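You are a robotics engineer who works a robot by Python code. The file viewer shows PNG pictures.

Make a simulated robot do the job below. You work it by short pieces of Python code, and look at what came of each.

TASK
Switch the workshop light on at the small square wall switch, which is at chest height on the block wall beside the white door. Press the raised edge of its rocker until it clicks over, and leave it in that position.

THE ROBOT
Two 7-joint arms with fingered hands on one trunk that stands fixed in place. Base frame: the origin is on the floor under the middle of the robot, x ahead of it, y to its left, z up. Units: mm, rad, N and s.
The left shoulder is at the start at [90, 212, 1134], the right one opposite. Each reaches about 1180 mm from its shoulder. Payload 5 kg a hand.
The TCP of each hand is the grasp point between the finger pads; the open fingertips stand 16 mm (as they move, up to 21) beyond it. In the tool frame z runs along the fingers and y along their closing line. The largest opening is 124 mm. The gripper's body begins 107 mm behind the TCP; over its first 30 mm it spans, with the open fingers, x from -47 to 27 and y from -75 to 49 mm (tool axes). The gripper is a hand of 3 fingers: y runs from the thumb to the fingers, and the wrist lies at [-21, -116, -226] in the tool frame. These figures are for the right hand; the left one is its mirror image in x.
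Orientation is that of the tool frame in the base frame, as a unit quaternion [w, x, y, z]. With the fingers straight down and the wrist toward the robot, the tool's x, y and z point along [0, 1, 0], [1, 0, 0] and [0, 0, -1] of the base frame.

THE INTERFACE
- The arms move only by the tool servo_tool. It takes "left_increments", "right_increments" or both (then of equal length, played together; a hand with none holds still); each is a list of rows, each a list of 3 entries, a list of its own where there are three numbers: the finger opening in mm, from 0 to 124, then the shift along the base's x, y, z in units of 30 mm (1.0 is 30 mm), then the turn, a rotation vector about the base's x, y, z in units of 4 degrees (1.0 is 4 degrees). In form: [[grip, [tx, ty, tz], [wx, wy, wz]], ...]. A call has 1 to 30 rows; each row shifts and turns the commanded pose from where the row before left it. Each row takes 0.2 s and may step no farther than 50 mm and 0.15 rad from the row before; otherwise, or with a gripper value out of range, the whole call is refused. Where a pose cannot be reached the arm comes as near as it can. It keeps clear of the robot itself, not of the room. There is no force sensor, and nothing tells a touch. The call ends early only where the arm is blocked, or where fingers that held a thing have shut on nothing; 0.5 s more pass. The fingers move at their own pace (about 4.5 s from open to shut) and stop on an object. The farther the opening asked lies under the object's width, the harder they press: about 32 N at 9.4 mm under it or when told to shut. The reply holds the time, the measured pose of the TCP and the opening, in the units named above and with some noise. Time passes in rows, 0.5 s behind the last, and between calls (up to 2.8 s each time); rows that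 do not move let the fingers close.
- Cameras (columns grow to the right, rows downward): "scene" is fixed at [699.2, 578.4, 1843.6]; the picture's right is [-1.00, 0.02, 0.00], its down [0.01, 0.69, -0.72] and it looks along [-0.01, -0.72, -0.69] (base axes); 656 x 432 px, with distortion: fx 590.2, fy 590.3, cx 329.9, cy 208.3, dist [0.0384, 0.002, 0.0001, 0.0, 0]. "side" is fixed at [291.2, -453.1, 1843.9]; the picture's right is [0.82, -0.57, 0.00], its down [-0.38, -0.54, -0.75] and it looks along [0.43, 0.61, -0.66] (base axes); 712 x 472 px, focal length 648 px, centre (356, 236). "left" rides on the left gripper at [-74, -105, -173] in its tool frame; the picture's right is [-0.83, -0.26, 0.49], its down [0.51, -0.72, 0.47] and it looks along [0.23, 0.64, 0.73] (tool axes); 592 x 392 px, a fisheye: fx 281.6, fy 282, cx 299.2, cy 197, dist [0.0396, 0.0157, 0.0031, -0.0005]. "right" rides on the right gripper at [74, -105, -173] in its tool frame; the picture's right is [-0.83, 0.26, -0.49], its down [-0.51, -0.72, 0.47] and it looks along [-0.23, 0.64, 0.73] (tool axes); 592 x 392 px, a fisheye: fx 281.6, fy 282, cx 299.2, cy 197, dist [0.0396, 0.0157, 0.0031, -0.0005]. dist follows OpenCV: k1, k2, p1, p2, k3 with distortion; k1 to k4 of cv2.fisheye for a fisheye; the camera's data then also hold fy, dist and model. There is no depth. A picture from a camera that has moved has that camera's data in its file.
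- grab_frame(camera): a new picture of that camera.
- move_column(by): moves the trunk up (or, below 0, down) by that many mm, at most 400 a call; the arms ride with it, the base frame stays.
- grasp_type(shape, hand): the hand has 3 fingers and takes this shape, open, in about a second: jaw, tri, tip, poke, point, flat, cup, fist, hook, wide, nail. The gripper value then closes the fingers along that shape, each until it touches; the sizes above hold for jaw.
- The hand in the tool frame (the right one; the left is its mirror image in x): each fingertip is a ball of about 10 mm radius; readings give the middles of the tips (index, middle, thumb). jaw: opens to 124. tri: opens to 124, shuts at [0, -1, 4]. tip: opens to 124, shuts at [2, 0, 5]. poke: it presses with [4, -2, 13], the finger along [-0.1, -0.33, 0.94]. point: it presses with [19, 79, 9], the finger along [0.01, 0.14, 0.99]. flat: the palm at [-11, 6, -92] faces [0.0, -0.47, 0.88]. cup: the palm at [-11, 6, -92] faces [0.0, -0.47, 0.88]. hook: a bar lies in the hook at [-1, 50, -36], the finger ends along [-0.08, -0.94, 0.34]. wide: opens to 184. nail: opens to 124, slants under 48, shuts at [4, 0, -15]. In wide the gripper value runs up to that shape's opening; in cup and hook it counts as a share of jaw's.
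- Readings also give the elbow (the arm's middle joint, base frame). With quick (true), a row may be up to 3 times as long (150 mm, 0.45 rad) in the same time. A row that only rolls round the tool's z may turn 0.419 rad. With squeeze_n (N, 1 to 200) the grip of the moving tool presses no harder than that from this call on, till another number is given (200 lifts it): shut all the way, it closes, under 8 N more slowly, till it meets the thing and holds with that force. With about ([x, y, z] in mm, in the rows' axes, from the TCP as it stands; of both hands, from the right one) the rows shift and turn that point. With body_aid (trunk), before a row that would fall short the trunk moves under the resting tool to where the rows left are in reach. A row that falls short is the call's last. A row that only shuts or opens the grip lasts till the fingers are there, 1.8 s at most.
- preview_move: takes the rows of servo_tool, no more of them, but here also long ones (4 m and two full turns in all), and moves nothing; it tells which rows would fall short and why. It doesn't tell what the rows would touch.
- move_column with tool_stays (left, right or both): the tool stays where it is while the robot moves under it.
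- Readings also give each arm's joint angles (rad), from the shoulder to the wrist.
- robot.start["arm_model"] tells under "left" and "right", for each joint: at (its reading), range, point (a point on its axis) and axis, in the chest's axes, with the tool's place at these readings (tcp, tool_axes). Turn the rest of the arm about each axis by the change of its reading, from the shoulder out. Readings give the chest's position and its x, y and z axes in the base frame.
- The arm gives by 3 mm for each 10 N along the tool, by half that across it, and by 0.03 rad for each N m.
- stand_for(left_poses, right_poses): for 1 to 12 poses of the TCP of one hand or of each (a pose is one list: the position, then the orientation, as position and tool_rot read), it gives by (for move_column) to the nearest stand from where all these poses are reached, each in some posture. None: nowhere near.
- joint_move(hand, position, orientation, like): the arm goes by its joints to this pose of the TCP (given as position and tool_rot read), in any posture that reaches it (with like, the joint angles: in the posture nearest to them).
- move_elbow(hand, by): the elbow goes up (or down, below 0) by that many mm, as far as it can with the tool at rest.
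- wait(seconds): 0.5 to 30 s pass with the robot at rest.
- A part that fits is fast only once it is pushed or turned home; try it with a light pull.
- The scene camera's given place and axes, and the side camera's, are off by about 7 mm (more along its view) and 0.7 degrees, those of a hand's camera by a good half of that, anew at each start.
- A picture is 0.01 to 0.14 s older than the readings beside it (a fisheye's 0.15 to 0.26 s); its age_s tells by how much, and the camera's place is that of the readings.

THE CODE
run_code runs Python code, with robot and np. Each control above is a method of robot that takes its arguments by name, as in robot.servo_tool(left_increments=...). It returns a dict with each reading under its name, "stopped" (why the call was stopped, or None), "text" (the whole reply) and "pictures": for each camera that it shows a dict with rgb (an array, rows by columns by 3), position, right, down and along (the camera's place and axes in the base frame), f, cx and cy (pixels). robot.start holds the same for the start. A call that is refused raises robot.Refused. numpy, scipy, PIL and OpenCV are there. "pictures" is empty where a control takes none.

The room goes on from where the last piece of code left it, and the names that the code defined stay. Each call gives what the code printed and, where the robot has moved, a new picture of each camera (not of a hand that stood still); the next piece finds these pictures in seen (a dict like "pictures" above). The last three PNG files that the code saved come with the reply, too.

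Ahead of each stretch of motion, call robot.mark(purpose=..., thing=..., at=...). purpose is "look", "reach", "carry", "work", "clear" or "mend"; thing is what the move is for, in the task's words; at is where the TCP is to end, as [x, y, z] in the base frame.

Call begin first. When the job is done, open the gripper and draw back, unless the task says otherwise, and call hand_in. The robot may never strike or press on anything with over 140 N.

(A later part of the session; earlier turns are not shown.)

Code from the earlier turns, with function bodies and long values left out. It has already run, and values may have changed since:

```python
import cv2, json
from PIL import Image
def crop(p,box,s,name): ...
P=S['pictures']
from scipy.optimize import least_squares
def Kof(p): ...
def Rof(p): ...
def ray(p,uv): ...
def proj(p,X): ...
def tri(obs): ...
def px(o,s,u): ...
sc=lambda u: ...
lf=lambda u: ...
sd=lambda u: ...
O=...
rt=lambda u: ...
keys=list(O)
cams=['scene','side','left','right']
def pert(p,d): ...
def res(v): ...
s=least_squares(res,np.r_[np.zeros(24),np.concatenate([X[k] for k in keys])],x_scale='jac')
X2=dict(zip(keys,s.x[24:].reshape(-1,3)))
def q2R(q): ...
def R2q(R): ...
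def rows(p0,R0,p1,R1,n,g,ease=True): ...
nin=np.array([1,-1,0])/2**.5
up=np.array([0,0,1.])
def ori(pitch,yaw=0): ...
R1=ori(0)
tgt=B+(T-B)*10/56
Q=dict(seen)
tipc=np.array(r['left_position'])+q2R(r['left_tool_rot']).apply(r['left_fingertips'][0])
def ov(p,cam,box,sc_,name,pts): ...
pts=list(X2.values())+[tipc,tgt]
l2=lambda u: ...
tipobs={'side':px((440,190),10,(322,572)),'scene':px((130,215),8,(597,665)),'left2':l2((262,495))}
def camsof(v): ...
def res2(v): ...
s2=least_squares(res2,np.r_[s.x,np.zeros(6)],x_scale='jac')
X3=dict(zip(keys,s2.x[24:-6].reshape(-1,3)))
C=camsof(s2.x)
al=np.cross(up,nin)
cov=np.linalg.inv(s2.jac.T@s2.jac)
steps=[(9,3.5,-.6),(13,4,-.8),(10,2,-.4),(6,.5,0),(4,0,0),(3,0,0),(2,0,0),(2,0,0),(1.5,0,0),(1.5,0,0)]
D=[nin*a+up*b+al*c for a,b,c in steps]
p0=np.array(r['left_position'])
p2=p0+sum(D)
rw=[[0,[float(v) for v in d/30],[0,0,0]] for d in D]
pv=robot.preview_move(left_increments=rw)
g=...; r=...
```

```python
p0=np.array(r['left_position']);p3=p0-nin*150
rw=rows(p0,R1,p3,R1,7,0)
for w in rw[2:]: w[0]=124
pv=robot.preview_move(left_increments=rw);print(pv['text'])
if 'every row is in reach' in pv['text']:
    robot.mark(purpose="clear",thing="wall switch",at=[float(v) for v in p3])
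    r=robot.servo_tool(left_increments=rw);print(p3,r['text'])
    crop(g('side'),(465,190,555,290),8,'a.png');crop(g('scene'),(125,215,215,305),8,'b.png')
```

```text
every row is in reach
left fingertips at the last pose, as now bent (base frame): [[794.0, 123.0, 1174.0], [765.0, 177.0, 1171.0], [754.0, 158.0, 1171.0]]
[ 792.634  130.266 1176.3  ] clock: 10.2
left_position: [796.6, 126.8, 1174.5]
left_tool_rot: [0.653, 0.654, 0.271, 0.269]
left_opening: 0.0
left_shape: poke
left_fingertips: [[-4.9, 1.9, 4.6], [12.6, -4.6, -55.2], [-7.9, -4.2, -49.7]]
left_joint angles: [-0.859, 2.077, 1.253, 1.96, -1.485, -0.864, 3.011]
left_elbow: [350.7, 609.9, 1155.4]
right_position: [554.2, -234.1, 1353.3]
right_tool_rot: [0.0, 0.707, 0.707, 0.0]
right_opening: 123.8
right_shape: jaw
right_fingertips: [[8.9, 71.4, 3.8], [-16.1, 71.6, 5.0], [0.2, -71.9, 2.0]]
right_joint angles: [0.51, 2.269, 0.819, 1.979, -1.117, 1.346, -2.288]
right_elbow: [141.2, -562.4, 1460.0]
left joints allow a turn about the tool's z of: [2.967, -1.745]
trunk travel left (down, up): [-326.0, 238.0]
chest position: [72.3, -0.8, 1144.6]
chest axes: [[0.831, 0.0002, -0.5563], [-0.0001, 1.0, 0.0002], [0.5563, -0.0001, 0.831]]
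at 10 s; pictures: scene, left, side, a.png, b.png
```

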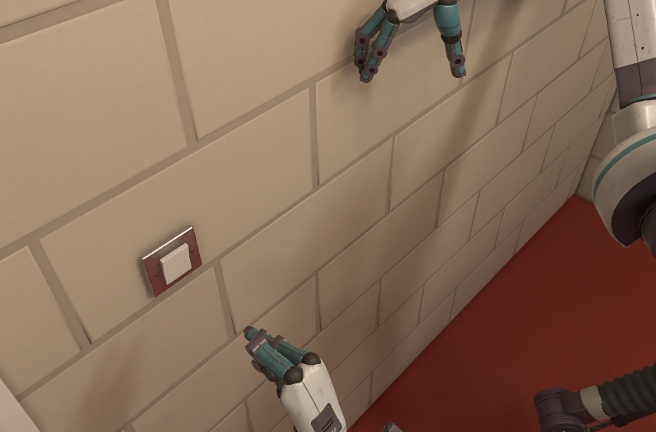

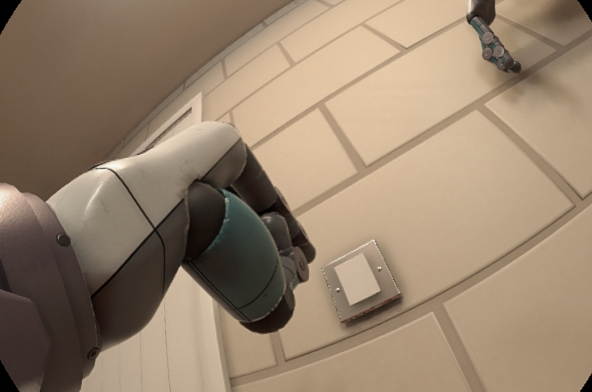

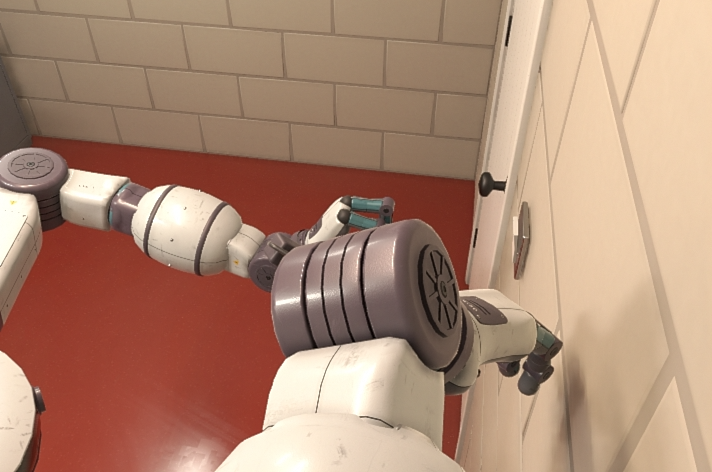

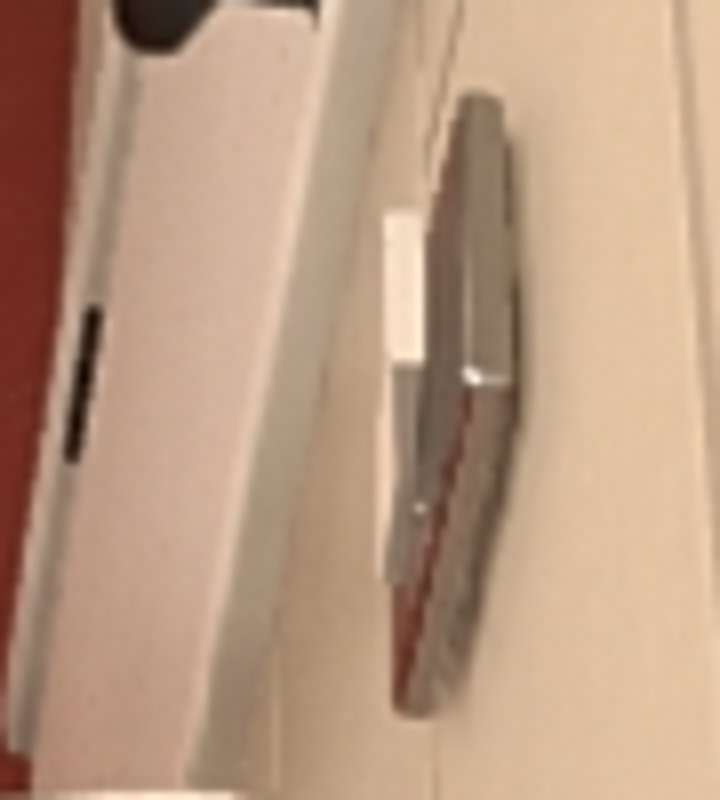

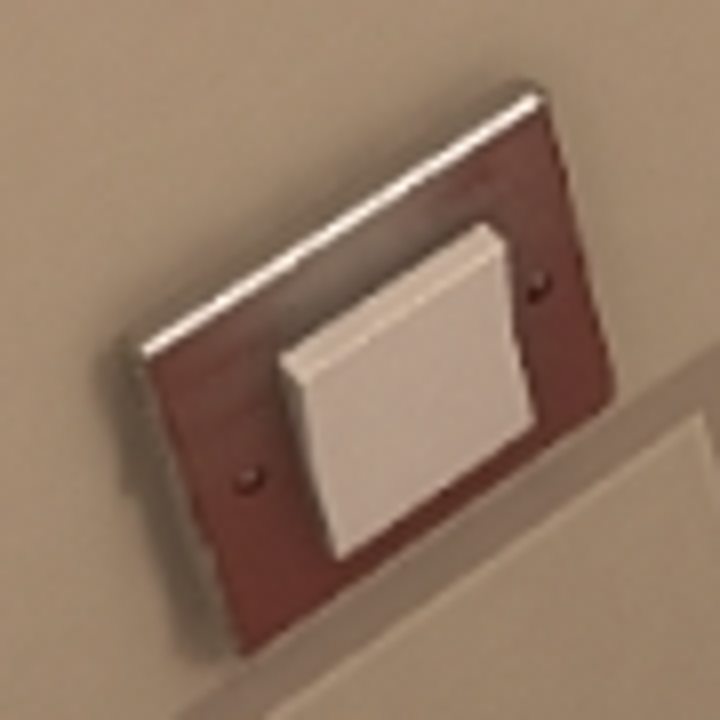

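```python
robot.mark(purpose="clear",thing="wall switch",at=[float(v) for v in r['left_position']])
r=robot.grasp_type(shape="jaw",hand="left");print(r['text'])
```

```text
clock: 11.1
left_position: [794.5, 129.1, 1174.7]
left_tool_rot: [0.653, 0.654, 0.272, 0.27]
left_opening: 114.5
left_shape: jaw
left_fingertips: [[-8.1, 66.0, 5.8], [15.8, 62.5, 5.9], [-0.3, -69.1, 2.7]]
left_joint angles: [-0.859, 2.075, 1.251, 1.96, -1.489, -0.866, 3.012]
left_elbow: [350.7, 609.9, 1155.4]
right_position: [553.6, -234.2, 1352.2]
right_tool_rot: [0.0, 0.707, 0.707, 0.0]
right_opening: 123.8
right_shape: jaw
right_fingertips: [[8.9, 71.4, 3.8], [-16.1, 71.6, 5.0], [0.2, -71.9, 2.0]]
right_joint angles: [0.51, 2.269, 0.819, 1.979, -1.117, 1.346, -2.288]
right_elbow: [141.2, -562.4, 1460.0]
trunk travel left (down, up): [-326.0, 238.0]
chest position: [73.0, 0.6, 1145.8]
chest axes: [[0.8313, 0.0, -0.5558], [0.0, 1.0, -0.0001], [0.5558, 0.0, 0.8313]]
at 11 s; pictures: scene, left, side
```

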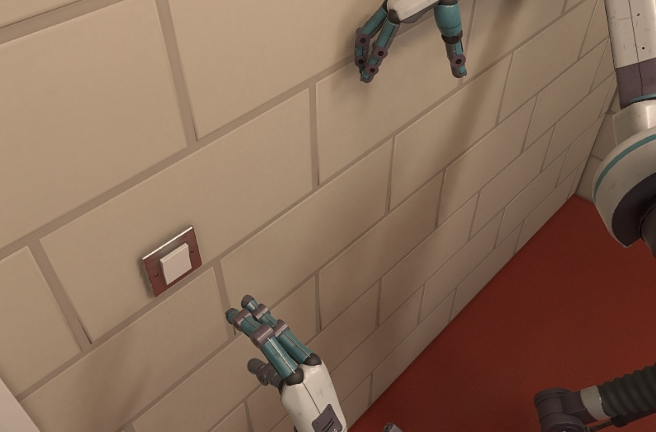

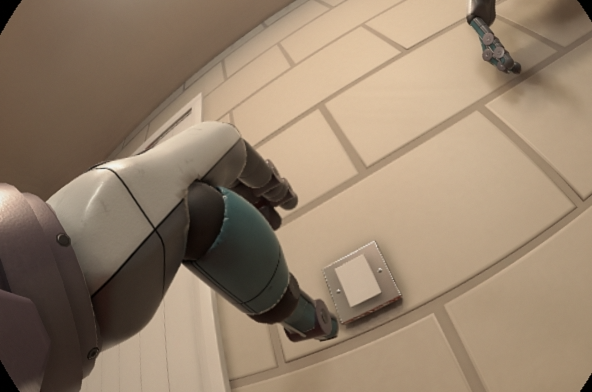

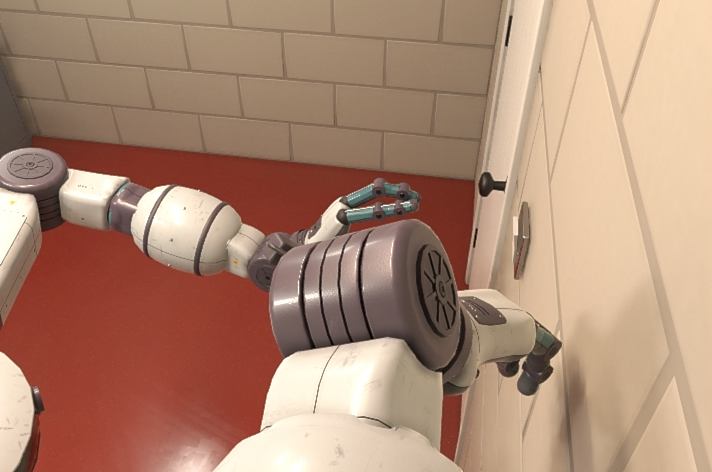

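Request:
hand_in()

```text
Handed in.
```

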